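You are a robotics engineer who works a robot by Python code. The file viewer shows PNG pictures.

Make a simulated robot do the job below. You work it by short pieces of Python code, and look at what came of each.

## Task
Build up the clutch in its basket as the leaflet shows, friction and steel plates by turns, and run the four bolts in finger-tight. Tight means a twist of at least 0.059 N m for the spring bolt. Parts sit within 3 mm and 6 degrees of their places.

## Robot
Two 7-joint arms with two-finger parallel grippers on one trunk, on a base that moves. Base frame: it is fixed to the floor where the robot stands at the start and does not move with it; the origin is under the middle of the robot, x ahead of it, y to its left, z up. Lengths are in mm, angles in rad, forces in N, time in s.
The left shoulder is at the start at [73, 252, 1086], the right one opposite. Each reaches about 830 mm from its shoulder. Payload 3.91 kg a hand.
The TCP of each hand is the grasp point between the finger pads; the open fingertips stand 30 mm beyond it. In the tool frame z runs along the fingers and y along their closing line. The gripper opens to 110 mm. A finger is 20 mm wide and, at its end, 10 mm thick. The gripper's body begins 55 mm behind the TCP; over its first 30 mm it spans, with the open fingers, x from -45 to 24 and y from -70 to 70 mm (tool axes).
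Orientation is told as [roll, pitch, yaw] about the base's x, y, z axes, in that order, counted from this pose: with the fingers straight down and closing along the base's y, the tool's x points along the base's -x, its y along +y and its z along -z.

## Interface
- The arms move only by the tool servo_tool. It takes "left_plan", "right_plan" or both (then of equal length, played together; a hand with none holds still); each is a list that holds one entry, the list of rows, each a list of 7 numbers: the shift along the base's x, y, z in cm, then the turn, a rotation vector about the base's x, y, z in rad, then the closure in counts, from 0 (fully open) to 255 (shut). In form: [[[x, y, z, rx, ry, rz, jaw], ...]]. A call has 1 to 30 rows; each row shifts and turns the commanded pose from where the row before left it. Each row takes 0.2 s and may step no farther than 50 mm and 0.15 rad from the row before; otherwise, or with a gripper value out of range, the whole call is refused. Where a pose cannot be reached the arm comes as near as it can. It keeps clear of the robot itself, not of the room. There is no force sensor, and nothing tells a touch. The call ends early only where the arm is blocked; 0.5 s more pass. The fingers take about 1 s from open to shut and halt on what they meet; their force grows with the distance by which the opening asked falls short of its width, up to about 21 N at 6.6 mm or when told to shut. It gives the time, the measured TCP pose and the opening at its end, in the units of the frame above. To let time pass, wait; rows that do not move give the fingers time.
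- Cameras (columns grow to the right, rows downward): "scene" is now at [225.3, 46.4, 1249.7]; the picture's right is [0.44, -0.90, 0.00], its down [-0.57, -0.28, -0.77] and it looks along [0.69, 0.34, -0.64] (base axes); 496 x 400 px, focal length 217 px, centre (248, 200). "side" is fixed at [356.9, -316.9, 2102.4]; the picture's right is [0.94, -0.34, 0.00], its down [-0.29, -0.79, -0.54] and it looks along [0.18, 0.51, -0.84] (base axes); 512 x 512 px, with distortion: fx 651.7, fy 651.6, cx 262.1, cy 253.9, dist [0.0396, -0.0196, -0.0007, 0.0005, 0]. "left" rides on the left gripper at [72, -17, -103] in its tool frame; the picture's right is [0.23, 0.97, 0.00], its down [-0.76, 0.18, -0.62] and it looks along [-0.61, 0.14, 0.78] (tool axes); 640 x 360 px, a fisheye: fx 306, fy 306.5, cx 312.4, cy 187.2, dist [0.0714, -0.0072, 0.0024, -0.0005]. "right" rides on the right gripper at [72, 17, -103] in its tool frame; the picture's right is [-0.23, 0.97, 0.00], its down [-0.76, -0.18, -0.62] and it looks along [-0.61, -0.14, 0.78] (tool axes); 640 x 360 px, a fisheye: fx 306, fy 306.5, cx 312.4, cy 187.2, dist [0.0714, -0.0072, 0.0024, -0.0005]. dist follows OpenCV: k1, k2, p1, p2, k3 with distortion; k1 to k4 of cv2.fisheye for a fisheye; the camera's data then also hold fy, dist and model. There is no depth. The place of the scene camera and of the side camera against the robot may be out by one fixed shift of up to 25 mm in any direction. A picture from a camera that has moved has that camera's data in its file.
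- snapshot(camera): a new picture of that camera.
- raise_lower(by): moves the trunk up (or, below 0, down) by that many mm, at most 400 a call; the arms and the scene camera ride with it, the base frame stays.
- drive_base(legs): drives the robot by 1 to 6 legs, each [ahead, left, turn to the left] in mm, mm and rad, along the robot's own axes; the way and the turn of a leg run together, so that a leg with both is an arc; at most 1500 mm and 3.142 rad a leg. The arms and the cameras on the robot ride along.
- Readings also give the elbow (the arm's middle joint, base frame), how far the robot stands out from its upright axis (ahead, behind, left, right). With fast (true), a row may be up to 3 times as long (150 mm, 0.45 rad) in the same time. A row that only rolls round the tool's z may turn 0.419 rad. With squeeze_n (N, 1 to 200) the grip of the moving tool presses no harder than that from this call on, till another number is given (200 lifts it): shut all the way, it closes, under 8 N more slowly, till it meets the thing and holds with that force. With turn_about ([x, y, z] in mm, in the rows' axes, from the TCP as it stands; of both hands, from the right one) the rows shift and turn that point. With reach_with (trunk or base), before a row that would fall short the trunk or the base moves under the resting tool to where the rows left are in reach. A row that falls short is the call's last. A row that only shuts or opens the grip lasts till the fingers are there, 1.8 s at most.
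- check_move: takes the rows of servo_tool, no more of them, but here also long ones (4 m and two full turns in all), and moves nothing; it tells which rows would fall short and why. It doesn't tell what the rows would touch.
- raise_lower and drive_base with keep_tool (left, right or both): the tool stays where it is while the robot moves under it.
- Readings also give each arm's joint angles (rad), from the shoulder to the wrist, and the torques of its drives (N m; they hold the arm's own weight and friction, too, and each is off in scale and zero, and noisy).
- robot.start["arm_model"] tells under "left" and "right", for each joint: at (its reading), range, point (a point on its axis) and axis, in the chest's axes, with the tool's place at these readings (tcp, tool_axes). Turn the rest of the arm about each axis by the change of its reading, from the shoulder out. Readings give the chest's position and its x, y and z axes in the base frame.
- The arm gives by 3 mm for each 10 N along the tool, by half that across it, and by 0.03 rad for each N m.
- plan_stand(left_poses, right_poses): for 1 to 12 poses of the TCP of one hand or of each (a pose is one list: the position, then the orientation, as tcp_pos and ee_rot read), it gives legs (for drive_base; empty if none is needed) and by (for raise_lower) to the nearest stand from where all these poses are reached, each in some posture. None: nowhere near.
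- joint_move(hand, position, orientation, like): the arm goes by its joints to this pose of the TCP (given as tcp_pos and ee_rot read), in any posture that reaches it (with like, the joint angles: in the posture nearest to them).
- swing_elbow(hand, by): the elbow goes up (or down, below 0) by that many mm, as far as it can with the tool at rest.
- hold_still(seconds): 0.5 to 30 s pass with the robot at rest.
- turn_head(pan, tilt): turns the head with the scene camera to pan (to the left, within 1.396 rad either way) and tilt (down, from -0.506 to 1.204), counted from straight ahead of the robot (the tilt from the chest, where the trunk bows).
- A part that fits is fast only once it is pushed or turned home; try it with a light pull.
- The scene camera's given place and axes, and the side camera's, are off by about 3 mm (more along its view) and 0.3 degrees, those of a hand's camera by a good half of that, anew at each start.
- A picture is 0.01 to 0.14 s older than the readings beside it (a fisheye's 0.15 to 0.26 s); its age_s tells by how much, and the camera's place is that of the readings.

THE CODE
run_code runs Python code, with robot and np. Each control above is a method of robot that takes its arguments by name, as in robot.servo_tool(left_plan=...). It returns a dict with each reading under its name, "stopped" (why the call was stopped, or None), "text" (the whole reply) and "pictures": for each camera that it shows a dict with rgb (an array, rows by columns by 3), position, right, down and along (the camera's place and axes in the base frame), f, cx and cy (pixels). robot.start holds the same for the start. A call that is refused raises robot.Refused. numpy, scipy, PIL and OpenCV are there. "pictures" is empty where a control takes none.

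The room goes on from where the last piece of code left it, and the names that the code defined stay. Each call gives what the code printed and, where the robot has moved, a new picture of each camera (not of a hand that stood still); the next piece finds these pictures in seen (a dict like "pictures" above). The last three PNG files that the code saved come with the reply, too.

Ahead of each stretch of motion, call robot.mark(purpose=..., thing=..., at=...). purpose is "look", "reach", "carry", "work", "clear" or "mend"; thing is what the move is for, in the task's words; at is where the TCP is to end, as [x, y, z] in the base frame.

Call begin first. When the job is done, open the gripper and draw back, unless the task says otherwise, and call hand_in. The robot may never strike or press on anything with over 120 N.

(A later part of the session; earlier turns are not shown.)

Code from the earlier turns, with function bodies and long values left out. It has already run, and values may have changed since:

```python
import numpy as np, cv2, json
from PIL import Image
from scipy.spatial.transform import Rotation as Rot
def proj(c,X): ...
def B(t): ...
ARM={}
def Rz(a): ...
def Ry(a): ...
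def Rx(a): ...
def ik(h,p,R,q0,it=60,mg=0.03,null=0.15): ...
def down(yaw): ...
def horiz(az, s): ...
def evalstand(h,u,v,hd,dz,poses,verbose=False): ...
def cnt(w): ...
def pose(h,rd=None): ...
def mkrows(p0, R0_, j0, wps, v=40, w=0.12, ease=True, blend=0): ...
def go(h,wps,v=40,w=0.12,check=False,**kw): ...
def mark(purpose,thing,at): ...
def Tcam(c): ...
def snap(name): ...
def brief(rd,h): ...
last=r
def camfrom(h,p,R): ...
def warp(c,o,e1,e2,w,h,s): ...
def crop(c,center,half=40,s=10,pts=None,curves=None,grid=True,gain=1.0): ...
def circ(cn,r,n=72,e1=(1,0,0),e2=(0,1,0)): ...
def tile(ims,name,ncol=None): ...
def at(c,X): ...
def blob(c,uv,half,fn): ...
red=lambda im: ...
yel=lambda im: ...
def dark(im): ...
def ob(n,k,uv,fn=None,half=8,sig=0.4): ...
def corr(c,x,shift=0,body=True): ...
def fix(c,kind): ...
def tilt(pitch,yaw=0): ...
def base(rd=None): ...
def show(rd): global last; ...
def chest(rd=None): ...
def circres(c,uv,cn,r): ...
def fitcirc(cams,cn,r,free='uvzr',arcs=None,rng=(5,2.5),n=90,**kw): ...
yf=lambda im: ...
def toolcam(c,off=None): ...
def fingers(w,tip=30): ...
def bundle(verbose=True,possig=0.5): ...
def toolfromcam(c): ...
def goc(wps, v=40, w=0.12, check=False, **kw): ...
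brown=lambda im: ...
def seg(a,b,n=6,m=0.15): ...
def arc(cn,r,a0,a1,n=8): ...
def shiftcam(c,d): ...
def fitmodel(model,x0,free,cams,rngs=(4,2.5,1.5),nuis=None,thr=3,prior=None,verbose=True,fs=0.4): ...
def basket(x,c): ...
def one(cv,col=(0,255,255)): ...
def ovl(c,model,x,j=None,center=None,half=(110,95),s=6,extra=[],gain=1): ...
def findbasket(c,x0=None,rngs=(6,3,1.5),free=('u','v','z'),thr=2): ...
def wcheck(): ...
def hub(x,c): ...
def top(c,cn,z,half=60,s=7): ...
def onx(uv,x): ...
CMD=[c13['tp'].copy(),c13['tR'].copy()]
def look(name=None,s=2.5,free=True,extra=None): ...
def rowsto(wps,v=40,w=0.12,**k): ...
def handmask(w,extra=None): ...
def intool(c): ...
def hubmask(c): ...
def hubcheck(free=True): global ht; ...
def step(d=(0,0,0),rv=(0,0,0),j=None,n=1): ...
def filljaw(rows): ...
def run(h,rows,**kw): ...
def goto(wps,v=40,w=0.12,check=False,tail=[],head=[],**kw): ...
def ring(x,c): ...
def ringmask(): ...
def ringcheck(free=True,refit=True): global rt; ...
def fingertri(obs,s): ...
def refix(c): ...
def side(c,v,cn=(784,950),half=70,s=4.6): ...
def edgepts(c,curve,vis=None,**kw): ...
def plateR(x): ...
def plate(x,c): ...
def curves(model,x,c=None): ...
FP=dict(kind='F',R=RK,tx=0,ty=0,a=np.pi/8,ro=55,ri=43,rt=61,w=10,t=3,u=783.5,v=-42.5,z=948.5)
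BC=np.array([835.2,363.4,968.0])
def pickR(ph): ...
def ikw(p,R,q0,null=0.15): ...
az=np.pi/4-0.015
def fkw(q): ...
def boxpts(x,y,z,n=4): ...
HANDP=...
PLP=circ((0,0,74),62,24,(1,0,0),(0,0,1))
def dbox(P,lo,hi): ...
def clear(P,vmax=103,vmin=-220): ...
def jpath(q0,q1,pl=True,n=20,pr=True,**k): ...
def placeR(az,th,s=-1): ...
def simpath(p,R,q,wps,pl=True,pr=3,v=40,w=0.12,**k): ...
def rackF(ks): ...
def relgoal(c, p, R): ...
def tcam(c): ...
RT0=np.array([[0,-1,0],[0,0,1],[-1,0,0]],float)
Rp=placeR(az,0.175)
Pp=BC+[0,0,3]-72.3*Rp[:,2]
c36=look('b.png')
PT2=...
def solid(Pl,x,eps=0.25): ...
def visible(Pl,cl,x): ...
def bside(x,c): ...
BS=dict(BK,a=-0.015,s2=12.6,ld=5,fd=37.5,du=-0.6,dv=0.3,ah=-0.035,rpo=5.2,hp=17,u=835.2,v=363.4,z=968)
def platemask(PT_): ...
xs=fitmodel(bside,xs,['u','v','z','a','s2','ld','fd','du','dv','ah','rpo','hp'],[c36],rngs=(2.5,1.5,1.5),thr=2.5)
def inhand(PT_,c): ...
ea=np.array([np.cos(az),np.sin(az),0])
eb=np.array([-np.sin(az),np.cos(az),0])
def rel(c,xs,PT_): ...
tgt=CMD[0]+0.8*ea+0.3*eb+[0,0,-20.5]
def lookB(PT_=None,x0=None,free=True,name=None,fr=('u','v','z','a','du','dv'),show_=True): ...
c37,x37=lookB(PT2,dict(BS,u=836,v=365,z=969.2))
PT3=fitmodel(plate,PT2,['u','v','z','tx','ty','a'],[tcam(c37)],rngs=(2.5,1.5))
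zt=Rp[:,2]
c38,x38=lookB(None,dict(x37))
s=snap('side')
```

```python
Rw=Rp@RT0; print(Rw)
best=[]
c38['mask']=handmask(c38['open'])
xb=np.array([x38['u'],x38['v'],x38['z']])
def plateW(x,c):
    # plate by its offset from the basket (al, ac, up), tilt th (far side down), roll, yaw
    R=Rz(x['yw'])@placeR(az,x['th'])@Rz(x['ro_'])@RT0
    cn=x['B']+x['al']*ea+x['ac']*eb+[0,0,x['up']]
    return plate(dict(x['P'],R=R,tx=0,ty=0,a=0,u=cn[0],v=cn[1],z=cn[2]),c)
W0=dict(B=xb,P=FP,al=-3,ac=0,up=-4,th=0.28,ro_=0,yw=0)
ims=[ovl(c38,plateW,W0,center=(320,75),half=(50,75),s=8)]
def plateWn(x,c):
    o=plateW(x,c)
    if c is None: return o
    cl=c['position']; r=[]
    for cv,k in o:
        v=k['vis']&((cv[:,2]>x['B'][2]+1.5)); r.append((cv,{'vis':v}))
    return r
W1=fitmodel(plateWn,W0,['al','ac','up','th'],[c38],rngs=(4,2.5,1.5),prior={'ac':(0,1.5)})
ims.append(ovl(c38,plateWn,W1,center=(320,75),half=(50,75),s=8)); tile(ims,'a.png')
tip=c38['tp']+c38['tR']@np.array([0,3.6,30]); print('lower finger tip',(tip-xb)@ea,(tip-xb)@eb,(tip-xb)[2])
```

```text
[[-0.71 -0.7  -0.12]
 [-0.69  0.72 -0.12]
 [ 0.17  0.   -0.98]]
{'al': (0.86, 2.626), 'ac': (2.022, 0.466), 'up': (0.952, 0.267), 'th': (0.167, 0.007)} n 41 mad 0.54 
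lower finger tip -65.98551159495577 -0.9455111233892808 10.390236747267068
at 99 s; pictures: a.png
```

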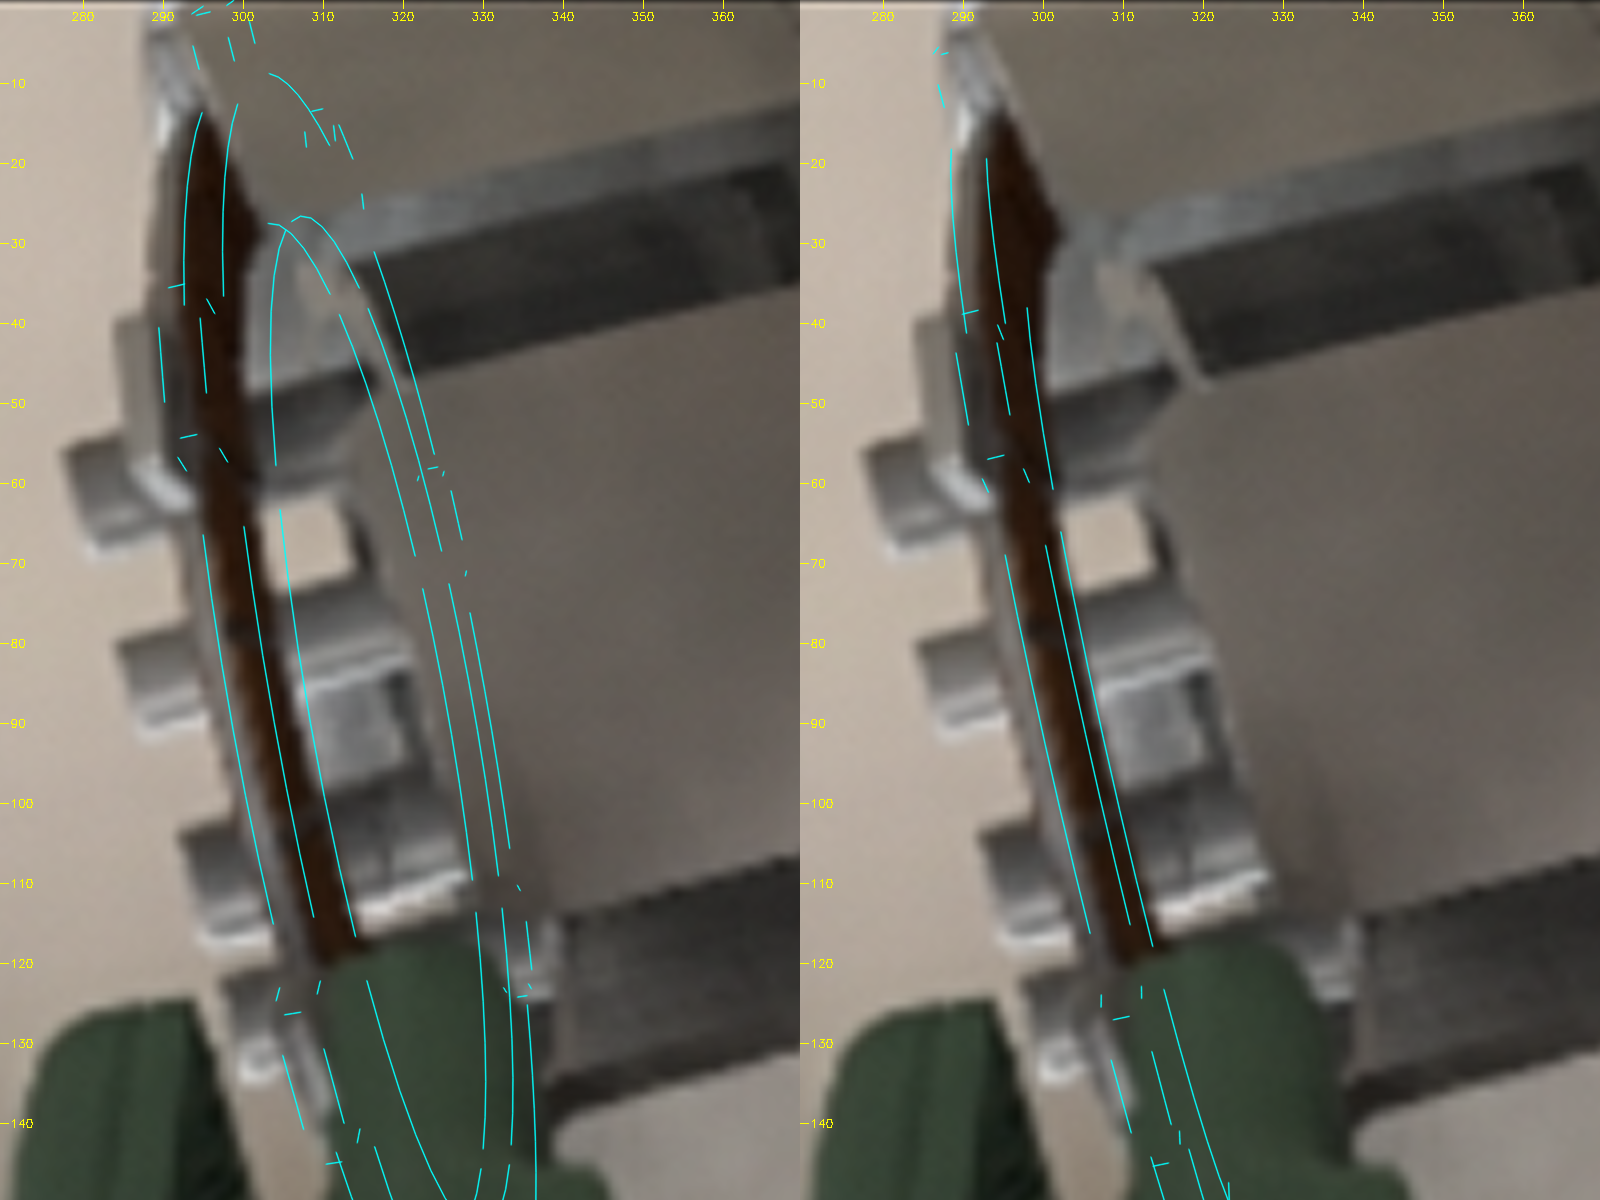

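```python
sd38=snap('side')
res=[]
for al in(-4,-2,0):
  for up,th in((-2,0.27),(-3,0.3),(-1,0.25)):
    W=fitmodel(plateWn,dict(W0,al=al,up=up,th=th,P=dict(FP,t=2.9)),['al','ac','up','th'],[c38],rngs=(2,1.5),prior={'ac':(0,1.0)},thr=2); res.append(W)
W1=min(res,key=lambda W:W['_mad'])
ims=[ovl(c38,plateWn,W1,center=(310,75),half=(40,75),s=8)]
Ws=dict(W1,B=np.array(BC))
ims.append(ovl(sd38,plateW,Ws,half=(38,38),s=14,extra=[circ(BC,62.7)])); tile(ims,'a.png')
```

```text
{'al': (-3.538, 1.041), 'ac': (0.576, 0.426), 'up': (-1.338, 0.262), 'th': (0.261, 0.007)} n 37 mad 0.46 
{'al': (-3.79, 0.881), 'ac': (0.503, 0.314), 'up': (-1.57, 0.297), 'th': (0.275, 0.008)} n 40 mad 0.52 
{'al': (-3.502, 1.042), 'ac': (0.574, 0.39), 'up': (-0.923, 0.271), 'th': (0.239, 0.007)} n 44 mad 0.62 
{'al': (2.101, 1.296), 'ac': (0.376, 0.352), 'up': (-2.102, 0.348), 'th': (0.257, 0.009)} n 40 mad 0.52 
{'al': (-11.65, 0.884), 'ac': (-1.377, 0.335), 'up': (-1.463, 0.203), 'th': (0.286, 0.005)} n 45 mad 0.42 
{'al': (-3.43, 0.875), 'ac': (0.632, 0.329), 'up': (-1.271, 0.264), 'th': (0.26, 0.007)} n 38 mad 0.4 
{'al': (3.104, 1.073), 'ac': (0.579, 0.322), 'up': (-1.812, 0.308), 'th': (0.244, 0.007)} n 47 mad 0.45 
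{'al': (-1.654, 1.445), 'ac': (-0.435, 0.586), 'up': (-2.831, 0.278), 'th': (0.309, 0.007)} n 38 mad 0.56 
{'al': (1.075, 1.175), 'ac': (0.24, 0.34), 'up': (-2.275, 0.34), 'th': (0.275, 0.009)} n 38 mad 0.68
at 99 s; pictures: none, as the robot has not moved
```

View a.png

```text
The path a.png is not an absolute path, it should start with `/`. Maybe you meant /a.png?
```

```python
import os; print(os.getcwd())
ims=[ovl(c38,plateWn,W1,center=(310,75),half=(40,75),s=8),ovl(sd38,plateW,Ws,half=(38,38),s=14,extra=[circ(BC,62.7)]),crop(sd38,proj(sd38,np.array([BC]))[0],(38,38),14)]; tile(ims[:2],'a2.png')
```

```text
/workdir/runs/start0
at 99 s; pictures: none, as the robot has not moved
```

```python
ims=[ovl(c38,plateWn,W1,center=(310,75),half=(45,75),s=8),ovl(sd38,plateW,Ws,half=(34,34),s=14,extra=[circ(BC,62.7)])]; tile(ims[:2],'a.png')
```

```text
at 99 s; pictures: a.png
```

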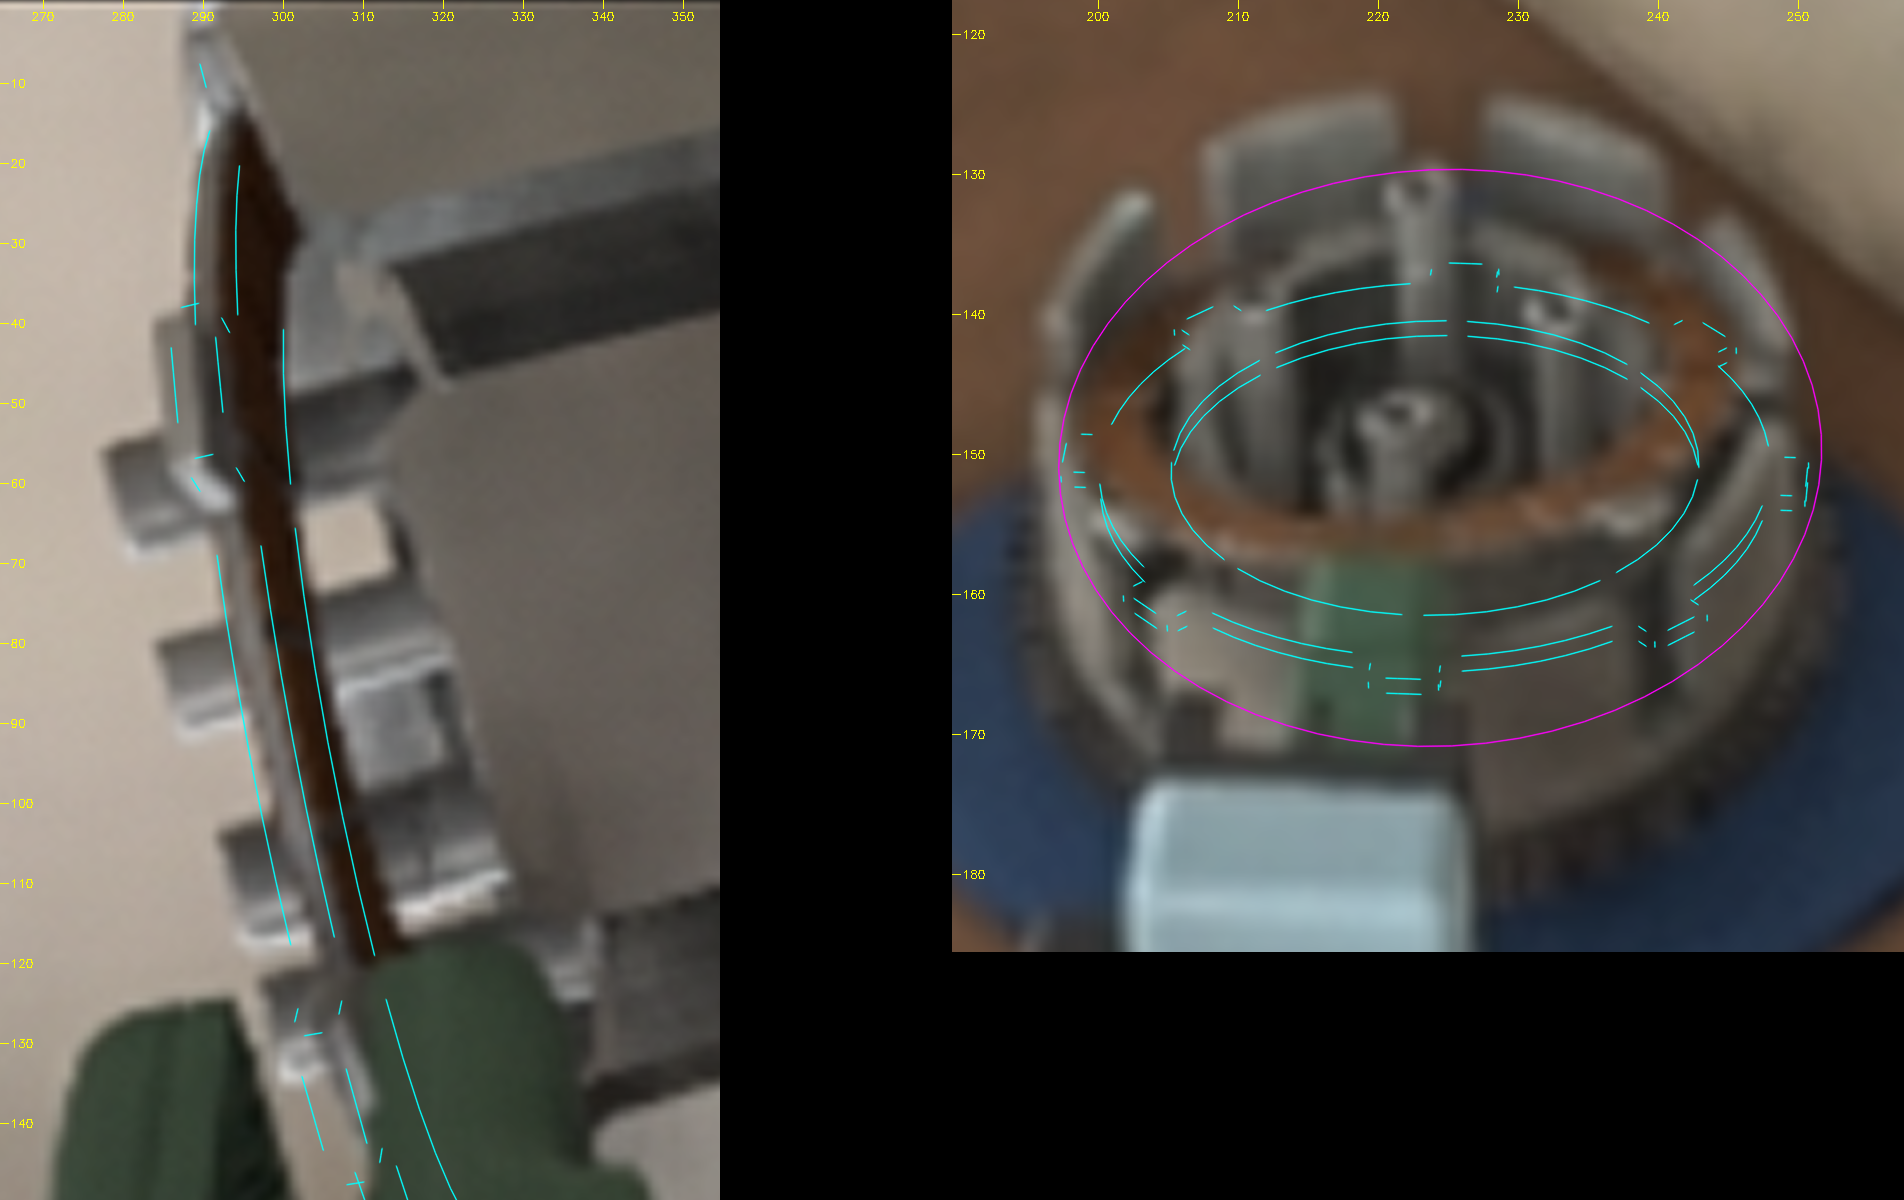

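```python
sf=fix(sd38,'side')
xsd=fitmodel(bside,dict(BS),['u','v'],[sf],rngs=(2,1.5),thr=2)
Bs=np.array([xsd['u'],xsd['v'],xsd['z']])
def plateS(x,c):
    o=plateW(x,c)
    if c is None: return o
    r=[]
    for cv,k in o:
        r.append((cv,{'vis':k['vis']&(((cv-x['B'])@ea)<12)&~((np.abs((cv-x['B'])@eb)<12)&(((cv-x['B'])@ea)<-53))}))
    return r
Ws=fitmodel(plateS,dict(W1,B=Bs),['al','ac','up'],[sf],rngs=(1.5,1.0),thr=2,prior={'up':(-1.5,0.7)})
ims=[ovl(sf,plateS,Ws,half=(34,34),s=14,center=(223,148),extra=curves(bside,xsd,sf)),crop(sf,(223,148),34,14)]; tile(ims[:2],'a.png')
```

```text
{'u': (836.3, 0.174), 'v': (363.05, 0.202)} n 517 mad 0.36 
{'al': (-2.151, 0.982), 'ac': (-0.304, 0.314), 'up': (-1.28, 1.034)} n 99 mad 0.42
at 99 s; pictures: a.png
```

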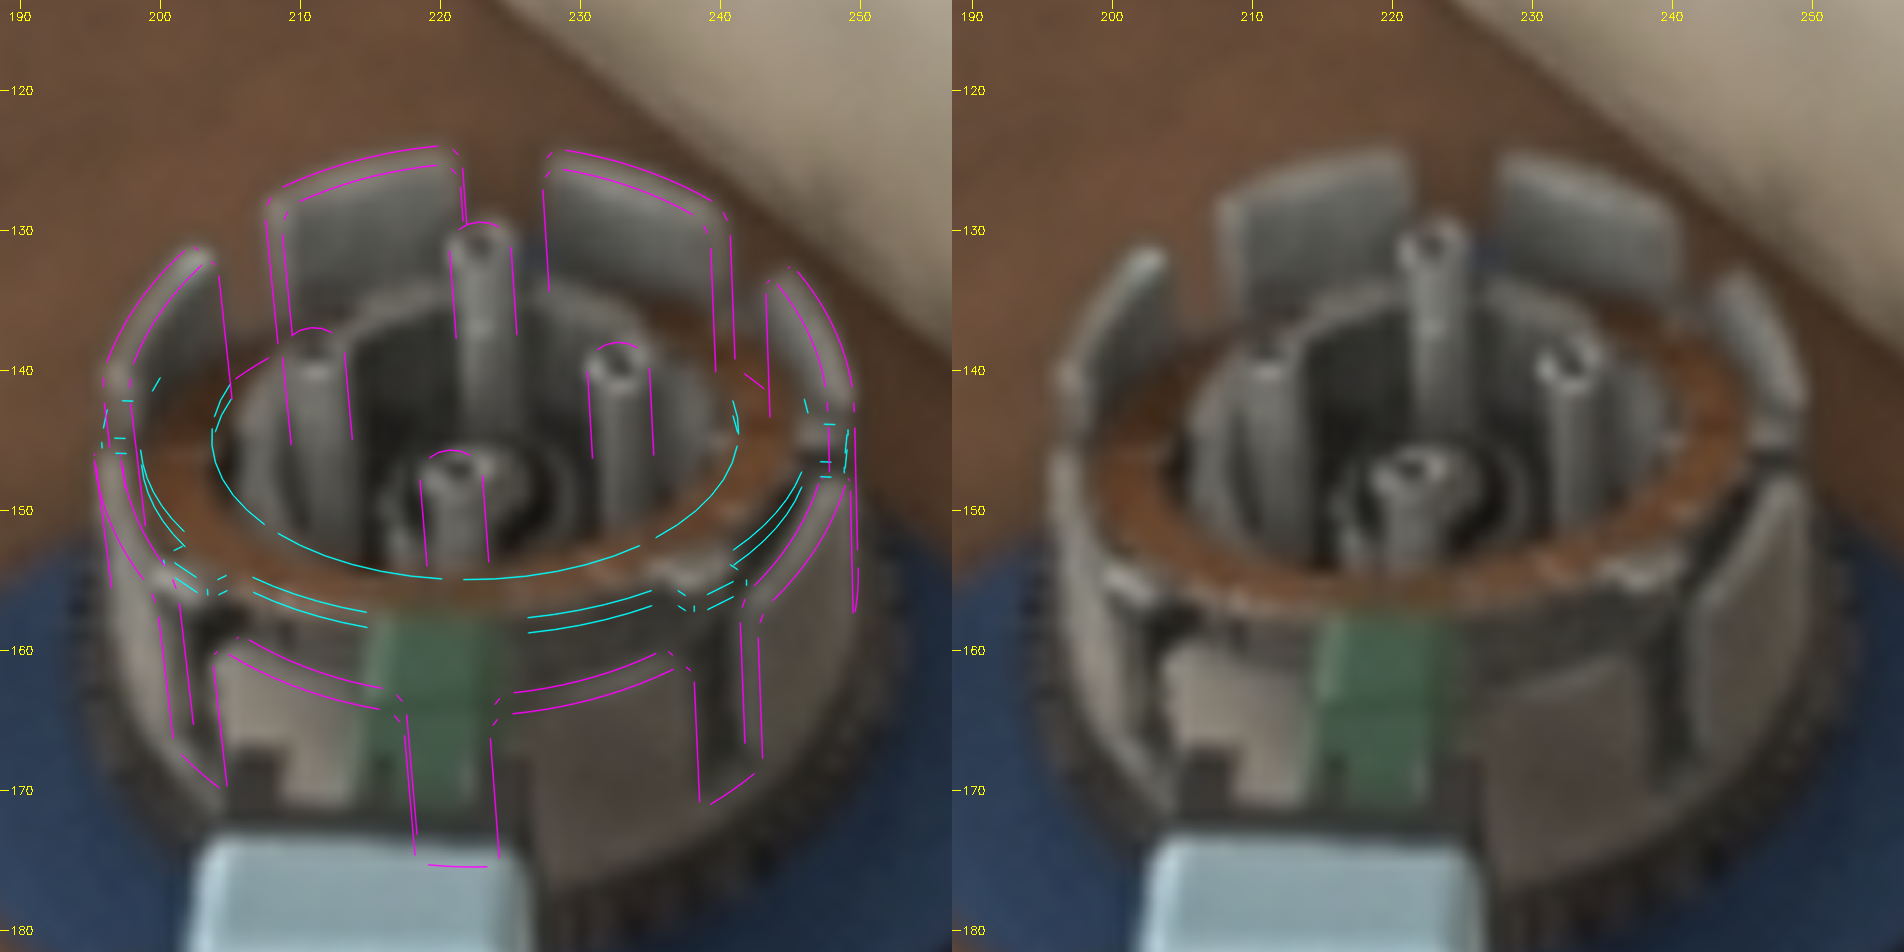

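```python
p0=CMD[0].copy(); up=np.array([0,0,1.])
mark('mend','friction plate',p0+14*ea+2.5*up)
r=goto([(p0+17*up+2*ea,Rp,None,10),(p0+19*up+12*ea,Rp,None,10),(p0+14*up+14*ea,Rp,None,6),(p0+2.5*up+14*ea,Rp,None,4)],tail=step())
print(last['right_joint torques'])
c39,x39=lookB(None,dict(x37),free=False)
Image.fromarray(crop(c39,(350,100),(130,100),6,gain=1.3)).save('a.png')
s=snap('side'); Image.fromarray(crop(s,(223,148),40,12)).save('b.png')
```

```text
right t 100.9 T [776.1 305.  995. ] rpy [-1.397, -0.002, 2.34] open 7.2 q [ 1.51  1.31 -1.96  1.92 -0.95 -0.59  0.81] elb [ 535.  -60. 1203.] stop None {}
[10.4, 3.18, 8.17, 1.26, -0.37, -0.55, 0.05]
look 38 tcp [778.31 305.28 993.79] [-1.398, 0.0002, 2.3419] meas-cmd [ 1.85 -0.24  1.13] [0.0014, -0.0017, 0.0007]
{'u': (836.22, 0.094), 'v': (363.75, 0.155), 'z': (969.66, 0.054), 'a': (-0.011, 0.002), 'du': (0.291, 0.314), 'dv': (-0.317, 0.583)} n 265 mad 0.2
at 101 s; pictures: scene, right, side, a.png, b.png
```

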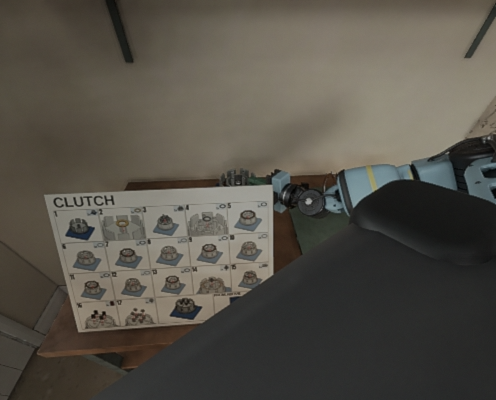

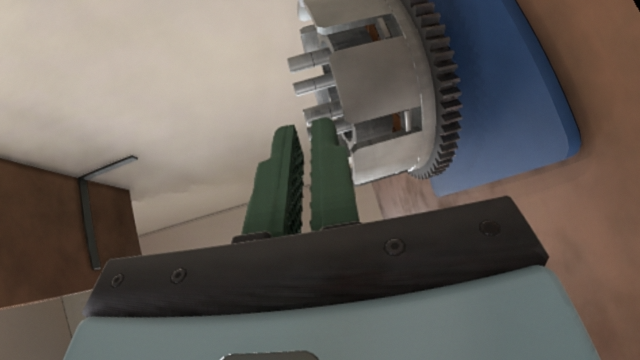

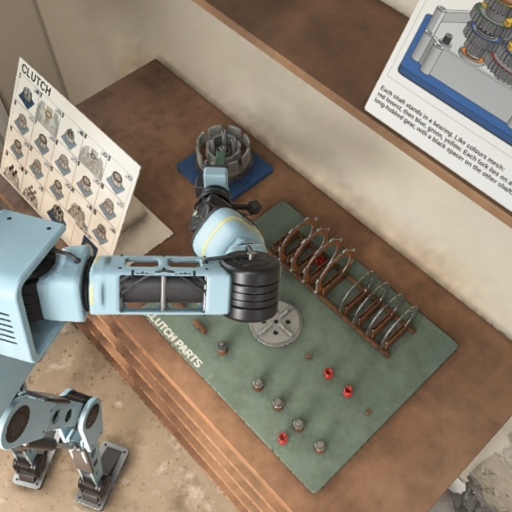

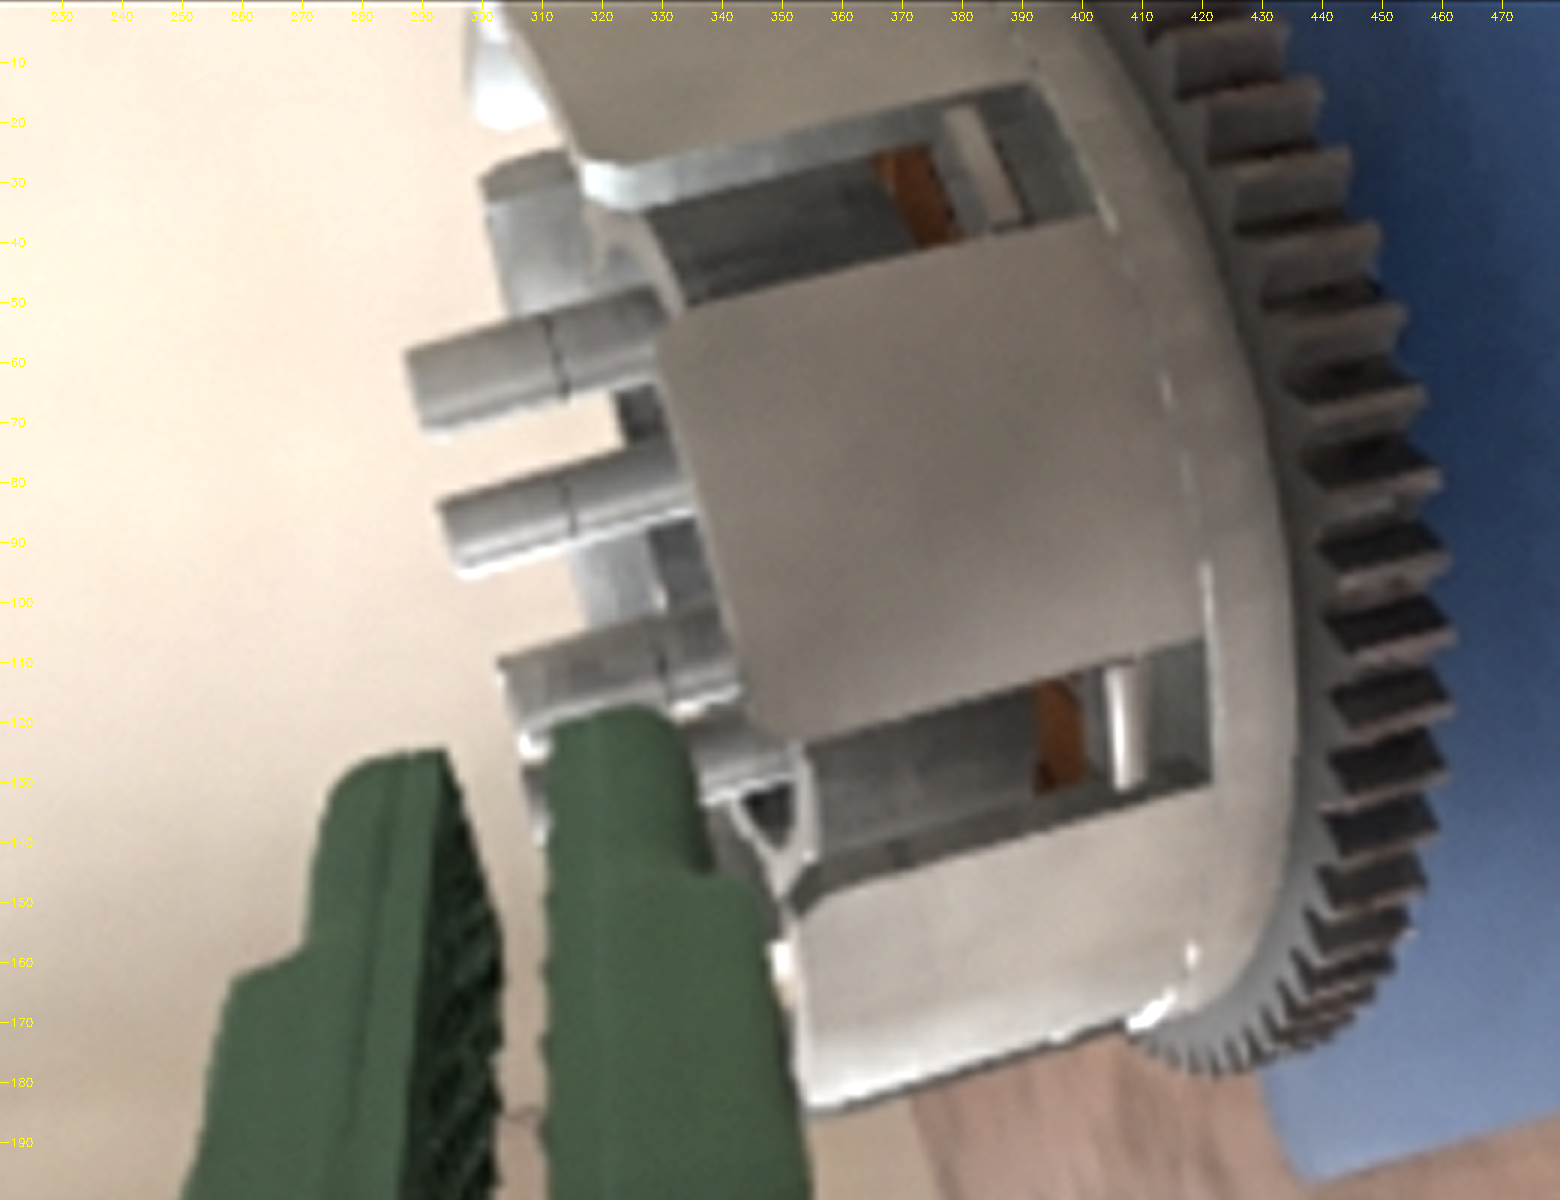

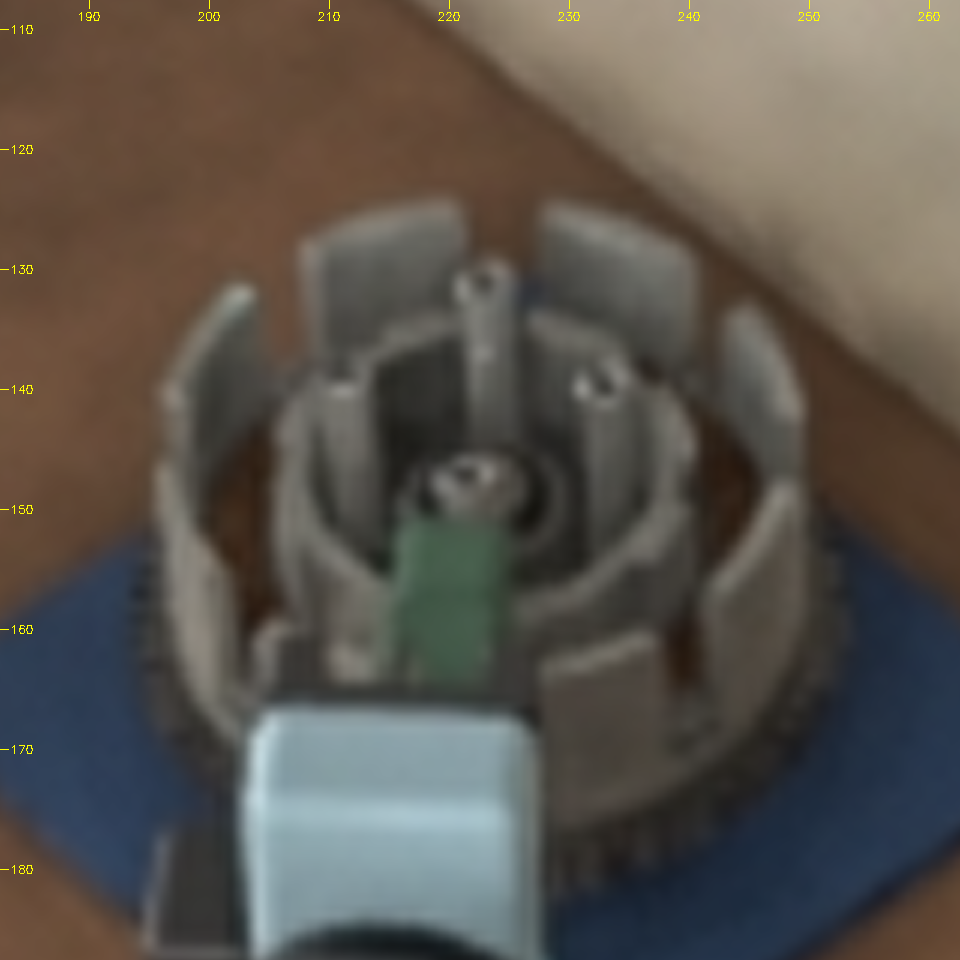

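```python
print(HANDP.shape,HANDP.min(0),HANDP.max(0),PLP.shape)
print([ (j['range']) for j in robot.start['arm_model']['right']['joints']] if 'joints' in robot.start['arm_model']['right'] else robot.start['arm_model']['right'])
for sl in((409,122),(386,28)): pass
print(last['text'][-700:])
```

```text
(253, 3) [ -45.  -72. -135.] [100.  72.  30.] (25, 3)
{'at': [2.4569, 0.07086, -1.10305, 1.627, 1.98723, -2.0101, 1.73468], 'range': [[-1.15192, 2.96706], [-0.40143, 2.56563], [-2.56563, 2.56563], [0.03491, 2.51327], [-2.86234, 2.86234], [-2.00713, 2.00713], [-3.00197, 3.00197]], 'point': [[20.0, -182.0, 0.0], [20.0, -252.0, 0.0], [83.0, -259.1, 77.1], [220.7, -248.8, 267.2], [205.2, -161.7, 319.4], [133.3, 24.9, 380.0], [161.4, 24.9, 332.7]], 'axis': [[0.0, -1.0, 0.0], [0.7746, 0.0, -0.6324], [0.6309, -0.0707, 0.7727], [-0.7116, -0.4497, 0.5398], [-0.3443, 0.8929, 0.29], [0.848, 0.1631, 0.5043], [0.5112, 0.0, -0.8595]], 'slides': [False, False, False, False, False, False, False], 'tcp': [230.4, 24.9, 216.7], 'tool_axes': [[-0.8595, 0.0, -0.5112], [0.0, 1.0, 0.0], [0.5112, 0.0, -0.8595]]}
3.3, 5.71, 7.67, -2.61, 0.06, 0.01, -0.12]
left_elbow: [-525.5, 522.8, 1339.6]
right_tcp_pos: [590.2, 589.1, 995.0]
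right_ee_rot: [-1.397, -0.002, 2.75]
right_opening: 7.2
right_joint angles: [1.513, 1.307, -1.957, 1.916, -0.951, -0.593, 0.81]
right_joint torques: [10.4, 3.18, 8.17, 1.26, -0.37, -0.55, 0.05]
right_elbow: [514.8, 158.5, 1203.2]
right joints allow a turn about the tool's z of: [2.269, -4.014]
trunk travel left (down, up): [-494.0, 21.0]
robot x, y, heading: [-18.8, 391.9, 0.934]
stands out: [551.0, 280.0, 623.0, 637.0]
chest position: [-19.0, 394.5, 1246.9]
chest axes: [[0.5775, 0.7894, -0.2082], [-0.8071, 0.5905, 0.0], [0.1229, 0.1681, 0.9781]]
head pan, tilt: [-0.599, 0.752]
at 101 s; pictures: none, as the robot has not moved
```

```python
def edgeR(psi):
    z=np.array([0,-np.sin(psi),-np.cos(psi)]); x=np.array([0,np.cos(psi),-np.sin(psi)]); return np.stack([x,np.cross(z,x),z],1)
def edgeT(psi,d,rm):
    # plate centre in the tool, for a corner that passes the plate's plane by d; rm: radius of the pinch's middle
    R=edgeR(psi); corner=np.array([-10,0,30.]); hc=d*(1/np.tan(psi)-np.tan(psi))/2
    return corner+R.T@np.array([rm,d,hc])
psi=np.radians(20); Re=edgeR(psi); eS=edgeT(psi,7,46.8); print(eS)
S1=np.array([783,-106,944.]); Pk=S1-Re@eS; print('pick',Pk)
Rq=Rx(np.pi/2)@Re; print(Rq.round(2)); Pq=BC+np.array([0,0,8.])-Rq@eS; print('place',Pq)
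def platepts(e,R_):  # plate's rim points in the tool
    return np.array([e+R_.T@np.array([r*np.cos(a),0,r*np.sin(a)]) for r in(43,61) for a in np.arange(0,6.28,0.26)])
PLP0=PLP.copy(); PLP=platepts(eS,Re)
q0=last['right_joint angles']
Pre=Pk-40*Re[:,2]
rv=Rot.from_matrix(Re@Rp.T).as_rotvec(); print(rv,np.linalg.norm(rv))
Rm=Rot.from_rotvec(rv*0.55).as_matrix()@Rp
wps=[(CMD[0]+[-12,-12,25],Rp),((735,120,1085),Rm),(Pk-105*Re[:,2],Re),(Pre,Re)]
p,R,q=simpath(CMD[0],CMD[1],q0,wps,pl=False,vmax=67,v=40,w=0.14)
p,R,q=simpath(p,R,q,[(Pk,Re)],pl=False,vmax=67)
wps2=[(Pk+[0,0,125],Re),((770,170,1075),Rx(1.1)@Re),(Pq+[0,0,50],Rq),(Pq,Rq)]
p,R,q=simpath(p,R,q,wps2,vmax=67,vmin=-44,w=0.14)
```

```text
[-6.28 46.8  19.77]
pick [736.2  -93.34 960.43]
[[ 0.    1.    0.  ]
 [ 0.34  0.    0.94]
 [ 0.94  0.   -0.34]]
place [788.4  346.97 988.66]
[-1.8  -0.32  2.09] 2.7794003531909643
   0 [ 768.  297. 1010.] [ 1.55  1.37 -1.95  1.98 -0.9  -0.57  0.75] 0.0 elb [ 523.  -70. 1207.] {'rack': 60, 'walls': 69, 'bask': 18, 'leaf': 50, 'table': 60, 'wall': 146}
   3 [ 757.  251. 1034.] [ 1.63  1.57 -1.88  1.96 -2.24 -0.09  1.85] 0.0 elb [ 477. -111. 1227.] {'rack': 46, 'walls': 84, 'bask': 62, 'leaf': 111, 'table': 88, 'wall': 144}
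   6 [ 749.  205. 1052.] [-0.03  1.92 -0.36  1.84 -2.83 -0.45  2.38] 0.0 elb [ 489.  -85. 1335.] {'rack': 46, 'walls': 94, 'bask': 110, 'leaf': 128, 'table': 121, 'wall': 117}
   9 [ 742.  159. 1070.] [-0.15  2.23 -0.44  1.72 -2.83 -0.77  2.22] 0.0 elb [ 503.  -25. 1411.] {'rack': 53, 'walls': 122, 'bask': 157, 'leaf': 160, 'table': 144, 'wall': 100}
   12 [ 735.  111. 1084.] [-0.28  2.48 -0.57  1.62 -2.83 -0.98  1.96] 0.0 elb [ 516.   45. 1451.] {'rack': 60, 'walls': 125, 'bask': 204, 'leaf': 162, 'table': 158, 'wall': 95}
   15 [ 735.   53. 1075.] [-0.42  2.54 -0.69  1.56 -2.83 -1.01  1.66] 62.9 elb [ 538.   72. 1438.] {'rack': 36, 'walls': 119, 'bask': 256, 'leaf': 162, 'table': 152, 'wall': 100}
   18 [ 736.   -4. 1067.] [-0.53  2.54 -0.8   1.6  -2.83 -0.85  1.37] 157.2 elb [ 555.   79. 1419.] {'rack': 28, 'walls': 112, 'bask': 268, 'leaf': 159, 'table': 145, 'wall': 120}
   21 [ 736.  -60. 1051.] [-0.63  2.54 -0.88  1.71 -2.83 -0.56  1.11] 223.2 elb [ 569.   86. 1399.] {'rack': 13, 'walls': 97, 'bask': 272, 'leaf': 156, 'table': 130, 'wall': 137}
   23 [736. -80. 998.] [-0.74  2.54 -0.84  1.62 -2.83 -0.49  1.07] 134.4 elb [ 583.   95. 1374.] {'rack': 0, 'walls': 44, 'bask': 269, 'leaf': 152, 'table': 77, 'wall': 137}
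  min {'rack': 0, 'walls': 44, 'bask': 18, 'leaf': 50, 'table': 60, 'wall': 94} rows 24 maxdq 1.54
   0 [736. -93. 960.] [-0.83  2.54 -0.79  1.55 -2.83 -0.45  1.05] 73.7 elb [ 593.  102. 1354.] {'rack': -1, 'walls': 7, 'bask': 269, 'leaf': 148, 'table': 40, 'wall': 137}
  min {'rack': -1, 'walls': 7, 'bask': 269, 'leaf': 148, 'table': 40, 'wall': 137} rows 1 maxdq 0.09
   0 [736. -93. 982.] [-0.78  2.54 -0.83  1.58 -2.83 -0.47  1.04] 94.7 elb [ 587.   98. 1366.] {'rack': 16, 'walls': 0, 'bask': 276, 'leaf': 151, 'table': 16, 'wall': 101}
   3 [ 738.  -81. 1085.] [-0.55  2.54 -0.95  1.64 -2.83 -0.67  1.02] 193.1 elb [ 556.   78. 1415.] {'rack': 45, 'walls': 85, 'bask': 312, 'leaf': 159, 'table': 118, 'wall': 99}
   6 [ 751.   19. 1081.] [-0.39  2.54 -0.75  1.57 -2.83 -0.87  1.04] 72.1 elb [ 532.   67. 1444.] {'rack': 0, 'walls': 84, 'bask': 260, 'leaf': 162, 'table': 117, 'wall': 87}
   9 [ 763.  118. 1077.] [-0.34  2.46 -0.53  1.55 -2.75 -0.95  1.04] 0.0 elb [ 528.   48. 1439.] {'rack': 67, 'walls': 111, 'bask': 139, 'leaf': 162, 'table': 129, 'wall': 74}
   12 [ 776.  225. 1064.] [-0.48  2.3  -0.2   1.54 -2.59 -0.91  0.99] 0.0 elb [ 551.   26. 1388.] {'rack': 85, 'walls': 147, 'bask': 58, 'leaf': 153, 'table': 138, 'wall': 62}
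   15 [ 788.  340. 1040.] [-0.88  2.26  0.27  1.44 -2.37 -0.87  0.83] 0.0 elb [ 590.   48. 1316.] {'rack': 82, 'walls': 138, 'bask': 35, 'leaf': 106, 'table': 129, 'wall': 50}
   17 [788. 347. 989.] [-1.08  2.28  0.37  1.35 -2.31 -0.9   0.74] 0.0 elb [ 602.   63. 1276.] {'rack': 55, 'walls': 88, 'bask': 0, 'leaf': 88, 'table': 76, 'wall': 49}
  min {'rack': 0, 'walls': 0, 'bask': 0, 'leaf': 88, 'table': 16, 'wall': 49} rows 18 maxdq 0.16
at 101 s; pictures: none, as the robot has not moved
```

```python
rng=np.random.default_rng(0); ar=ARM['right']['rng']
def sols(p,R,n=40,null=0.1):
    o=[]
    for i in range(n):
        q0_=ar[:,0]+rng.random(7)*(ar[:,1]-ar[:,0]); q,err,pts=ikw(p,R,q0_,null)
        if err<1 and all(np.abs(q-a[0]).max()>0.5 for a in o): o.append((q,pts[3]))
    for q,e in sorted(o,key=lambda a:a[0][2]): print('   ',q.round(2),'elb',e.round(),'mg',np.min(np.minimum(q-ar[:,0],ar[:,1]-q)).round(2))
    return o
for nm,p,R in(('S1',Pk,Re),('S1 up',Pk+[0,0,125],Re),('S4',Pk+[0,-108,0],Re),('F2',Pk+[0,170,5],Re),('place',Pq,Rq)):
    print(nm); sols(p,R)
```

```text
S1
    [ 2.04  1.65 -2.11  1.55 -1.9   1.45 -1.07] elb [ 456. -125. 1225.] mg 0.46
    [ 1.84  1.64 -1.92  1.55  1.26 -1.43  2.08] elb [ 457. -124. 1230.] mg 0.58
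    [ 1.52  1.64 -1.63  1.55 -1.86  1.41 -1.06] elb [ 459. -123. 1236.] mg 0.6
    [ 0.04  1.8  -0.42  1.55 -1.64  1.16 -1.01] elb [ 482. -102. 1298.] mg 0.77
    [-0.24  2.01 -0.41  1.55  1.75 -0.91  2.11] elb [ 510.  -61. 1347.] mg 0.55
    [-0.12  1.24  0.39  1.55 -2.21  1.72 -1.22] elb [ 440. -117. 1140.] mg 0.28
    [ 0.18  0.94  0.48  1.55  0.52 -1.96  1.65] elb [ 442.  -68. 1055.] mg 0.05
    [-0.51  1.43  0.55  1.55  1.15 -1.54  2.03] elb [ 450. -126. 1199.] mg 0.47
    [ 0.77  0.38  0.95  1.55  2.54  1.92 -2.33] elb [509. 123. 995.] mg 0.08
    [ 1.21  0.19  1.35  1.55  1.99  1.54 -2.65] elb [ 567.  221. 1073.] mg 0.35
    [ 1.23  0.19  1.36  1.55 -1.16 -1.52  0.49] elb [ 569.  223. 1076.] mg 0.48
    [ 1.87  0.24  1.95  1.55 -1.82 -0.85  0.43] elb [ 611.  229. 1255.] mg 0.61
    [ 2.02  0.31  2.09  1.55  1.08  0.69 -2.62] elb [ 611.  205. 1297.] mg 0.38
    [ 2.4   0.59  2.42  1.55 -0.06  0.44 -1.83] elb [ 585.  102. 1374.] mg 0.15
S1 up
    [ 1.97  1.69 -1.66  1.59 -1.91  1.8  -1.19] elb [ 446. -131. 1236.] mg 0.2
    [ 1.91  1.69 -1.61  1.59  1.24 -1.8   1.96] elb [ 446. -131. 1238.] mg 0.21
    [ 1.43  1.69 -1.19  1.59 -1.85  1.74 -1.16] elb [ 445. -131. 1255.] mg 0.27
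    [ 0.03  2.23 -0.57  1.59  1.98 -1.04  1.93] elb [ 473.  -43. 1425.] mg 0.33
    [ 0.09  2.18 -0.54  1.59 -1.24  1.1  -1.18] elb [ 468.  -58. 1413.] mg 0.39
    [-0.62  1.43  1.    1.59  1.15 -1.88  1.92] elb [ 449. -128. 1214.] mg 0.13
    [ 1.35  0.28  1.13  1.59 -1.26 -1.78  0.39] elb [ 594.  206. 1122.] mg 0.23
    [ 1.44  0.24  1.21  1.59  1.79  1.68 -2.77] elb [ 599.  221. 1145.] mg 0.23
    [ 1.92  0.17  1.62  1.59 -1.83 -1.17  0.38] elb [ 604.  250. 1282.] mg 0.57
    [ 2.57  0.39  2.17  1.59  0.21  0.66 -2.11] elb [ 552.  146. 1440.] mg 0.39
    [ 2.86  0.61  2.39  1.59  2.57 -0.73  1.59] elb [ 513.   55. 1460.] mg 0.11
S4
    [ 1.79  1.7  -1.91  1.27  1.31 -1.31  1.76] elb [ 441. -133. 1230.] mg 0.66
    [ 1.38  1.69 -1.57  1.27 -1.77  1.26 -1.36] elb [ 446. -131. 1244.] mg 0.75
    [ 0.81  1.71 -1.1   1.27  1.47 -1.18  1.79] elb [ 454. -126. 1263.] mg 0.83
    [-1.01  2.47 -0.97  1.27 -2.45 -0.63  0.64] elb [ 602.   84. 1309.] mg 0.1
    [ 0.19  1.8  -0.69  1.27  1.66 -1.03  1.79] elb [ 471. -110. 1295.] mg 0.77
    [-0.23  1.97 -0.6   1.27 -1.14  0.81 -1.42] elb [ 504.  -73. 1332.] mg 0.6
    [-0.32  1.26  0.61  1.27 -2.19  1.57 -1.5 ] elb [ 428. -128. 1155.] mg 0.44
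    [-0.53  1.33  0.68  1.27  1.08 -1.49  1.69] elb [ 430. -133. 1180.] mg 0.52
    [ 0.29  0.89  0.75  1.27  0.23 -1.85  1.23] elb [ 453.  -54. 1048.] mg 0.16
    [ 0.9   0.55  1.18  1.27 -0.71 -1.71  0.63] elb [ 540.   80. 1040.] mg 0.3
    [ 1.31  0.47  1.51  1.27  1.92  1.38 -2.74] elb [ 592.  135. 1113.] mg 0.27
    [ 1.93  0.58  2.01  1.27 -2.03 -0.79  0.44] elb [ 615.  117. 1266.] mg 0.55
F2
    [ 1.78  1.37 -1.85  1.72 -1.84  1.56 -0.65] elb [ 527.  -68. 1231.] mg 0.44
    [ 1.75  1.37 -1.82  1.72  1.3  -1.57  2.49] elb [ 527.  -68. 1229.] mg 0.44
    [ 0.86  1.31 -0.76  1.72 -2.02  1.77 -0.73] elb [ 514.  -71. 1170.] mg 0.24
    [ 0.57  1.15 -0.31  1.72  0.93 -1.95  2.3 ] elb [ 503.  -58. 1115.] mg 0.06
    [-0.61  2.04  0.24  1.72 -1.55  1.19 -0.61] elb [ 549.  -24. 1325.] mg 0.53
    [-0.7   1.94  0.41  1.72  1.51 -1.3   2.53] elb [ 543.  -42. 1299.] mg 0.46
    [ 1.14 -0.17  1.11  1.72 -1.2  -1.69  0.75] elb [ 506.  325. 1051.] mg 0.23
    [ 2.06 -0.09  2.19  1.73  1.03  0.7  -2.3 ] elb [ 562.  332. 1314.] mg 0.31
    [ 2.32  0.17  2.53  1.73  0.21  0.46 -1.71] elb [ 574.  246. 1385.] mg 0.04
place
    [ 1.89  1.02 -2.37  1.35 -2.7  -0.78  0.96] elb [ 589.   24. 1239.] mg 0.16
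    [ 1.61  1.11 -1.91  1.35  0.05  0.74 -1.94] elb [ 575.    1. 1200.] mg 0.66
    [ 0.83  1.   -0.7   1.35  2.32 -0.9   1.74] elb [ 535.   -4. 1094.] mg 0.55
    [ 0.81  0.98 -0.64  1.35 -0.87  0.92 -1.38] elb [ 533.   -1. 1087.] mg 1.09
    [ 0.64  0.63 -0.02  1.35 -1.43  1.28 -1.2 ] elb [ 502.   62. 1007.] mg 0.73
    [ 0.64  0.57  0.06  1.35  1.63 -1.35  1.95] elb [499.  77. 998.] mg 0.66
    [-1.03  2.4   0.17  1.35 -2.09 -1.01  0.64] elb [ 608.   96. 1293.] mg 0.12
    [-1.12  2.23  0.49  1.35  0.72  0.86 -2.34] elb [ 598.   49. 1266.] mg 0.03
    [ 0.83  0.1   0.69  1.35  0.97 -1.87  1.81] elb [492. 221. 985.] mg 0.14
    [ 1.83 -0.    2.26  1.35  2.16  1.86 -2.48] elb [ 584.  310. 1236.] mg 0.15
    [ 1.84  0.01  2.28  1.35 -1.   -1.84  0.66] elb [ 585.  307. 1240.] mg 0.16
at 101 s; pictures: none, as the robot has not moved
```

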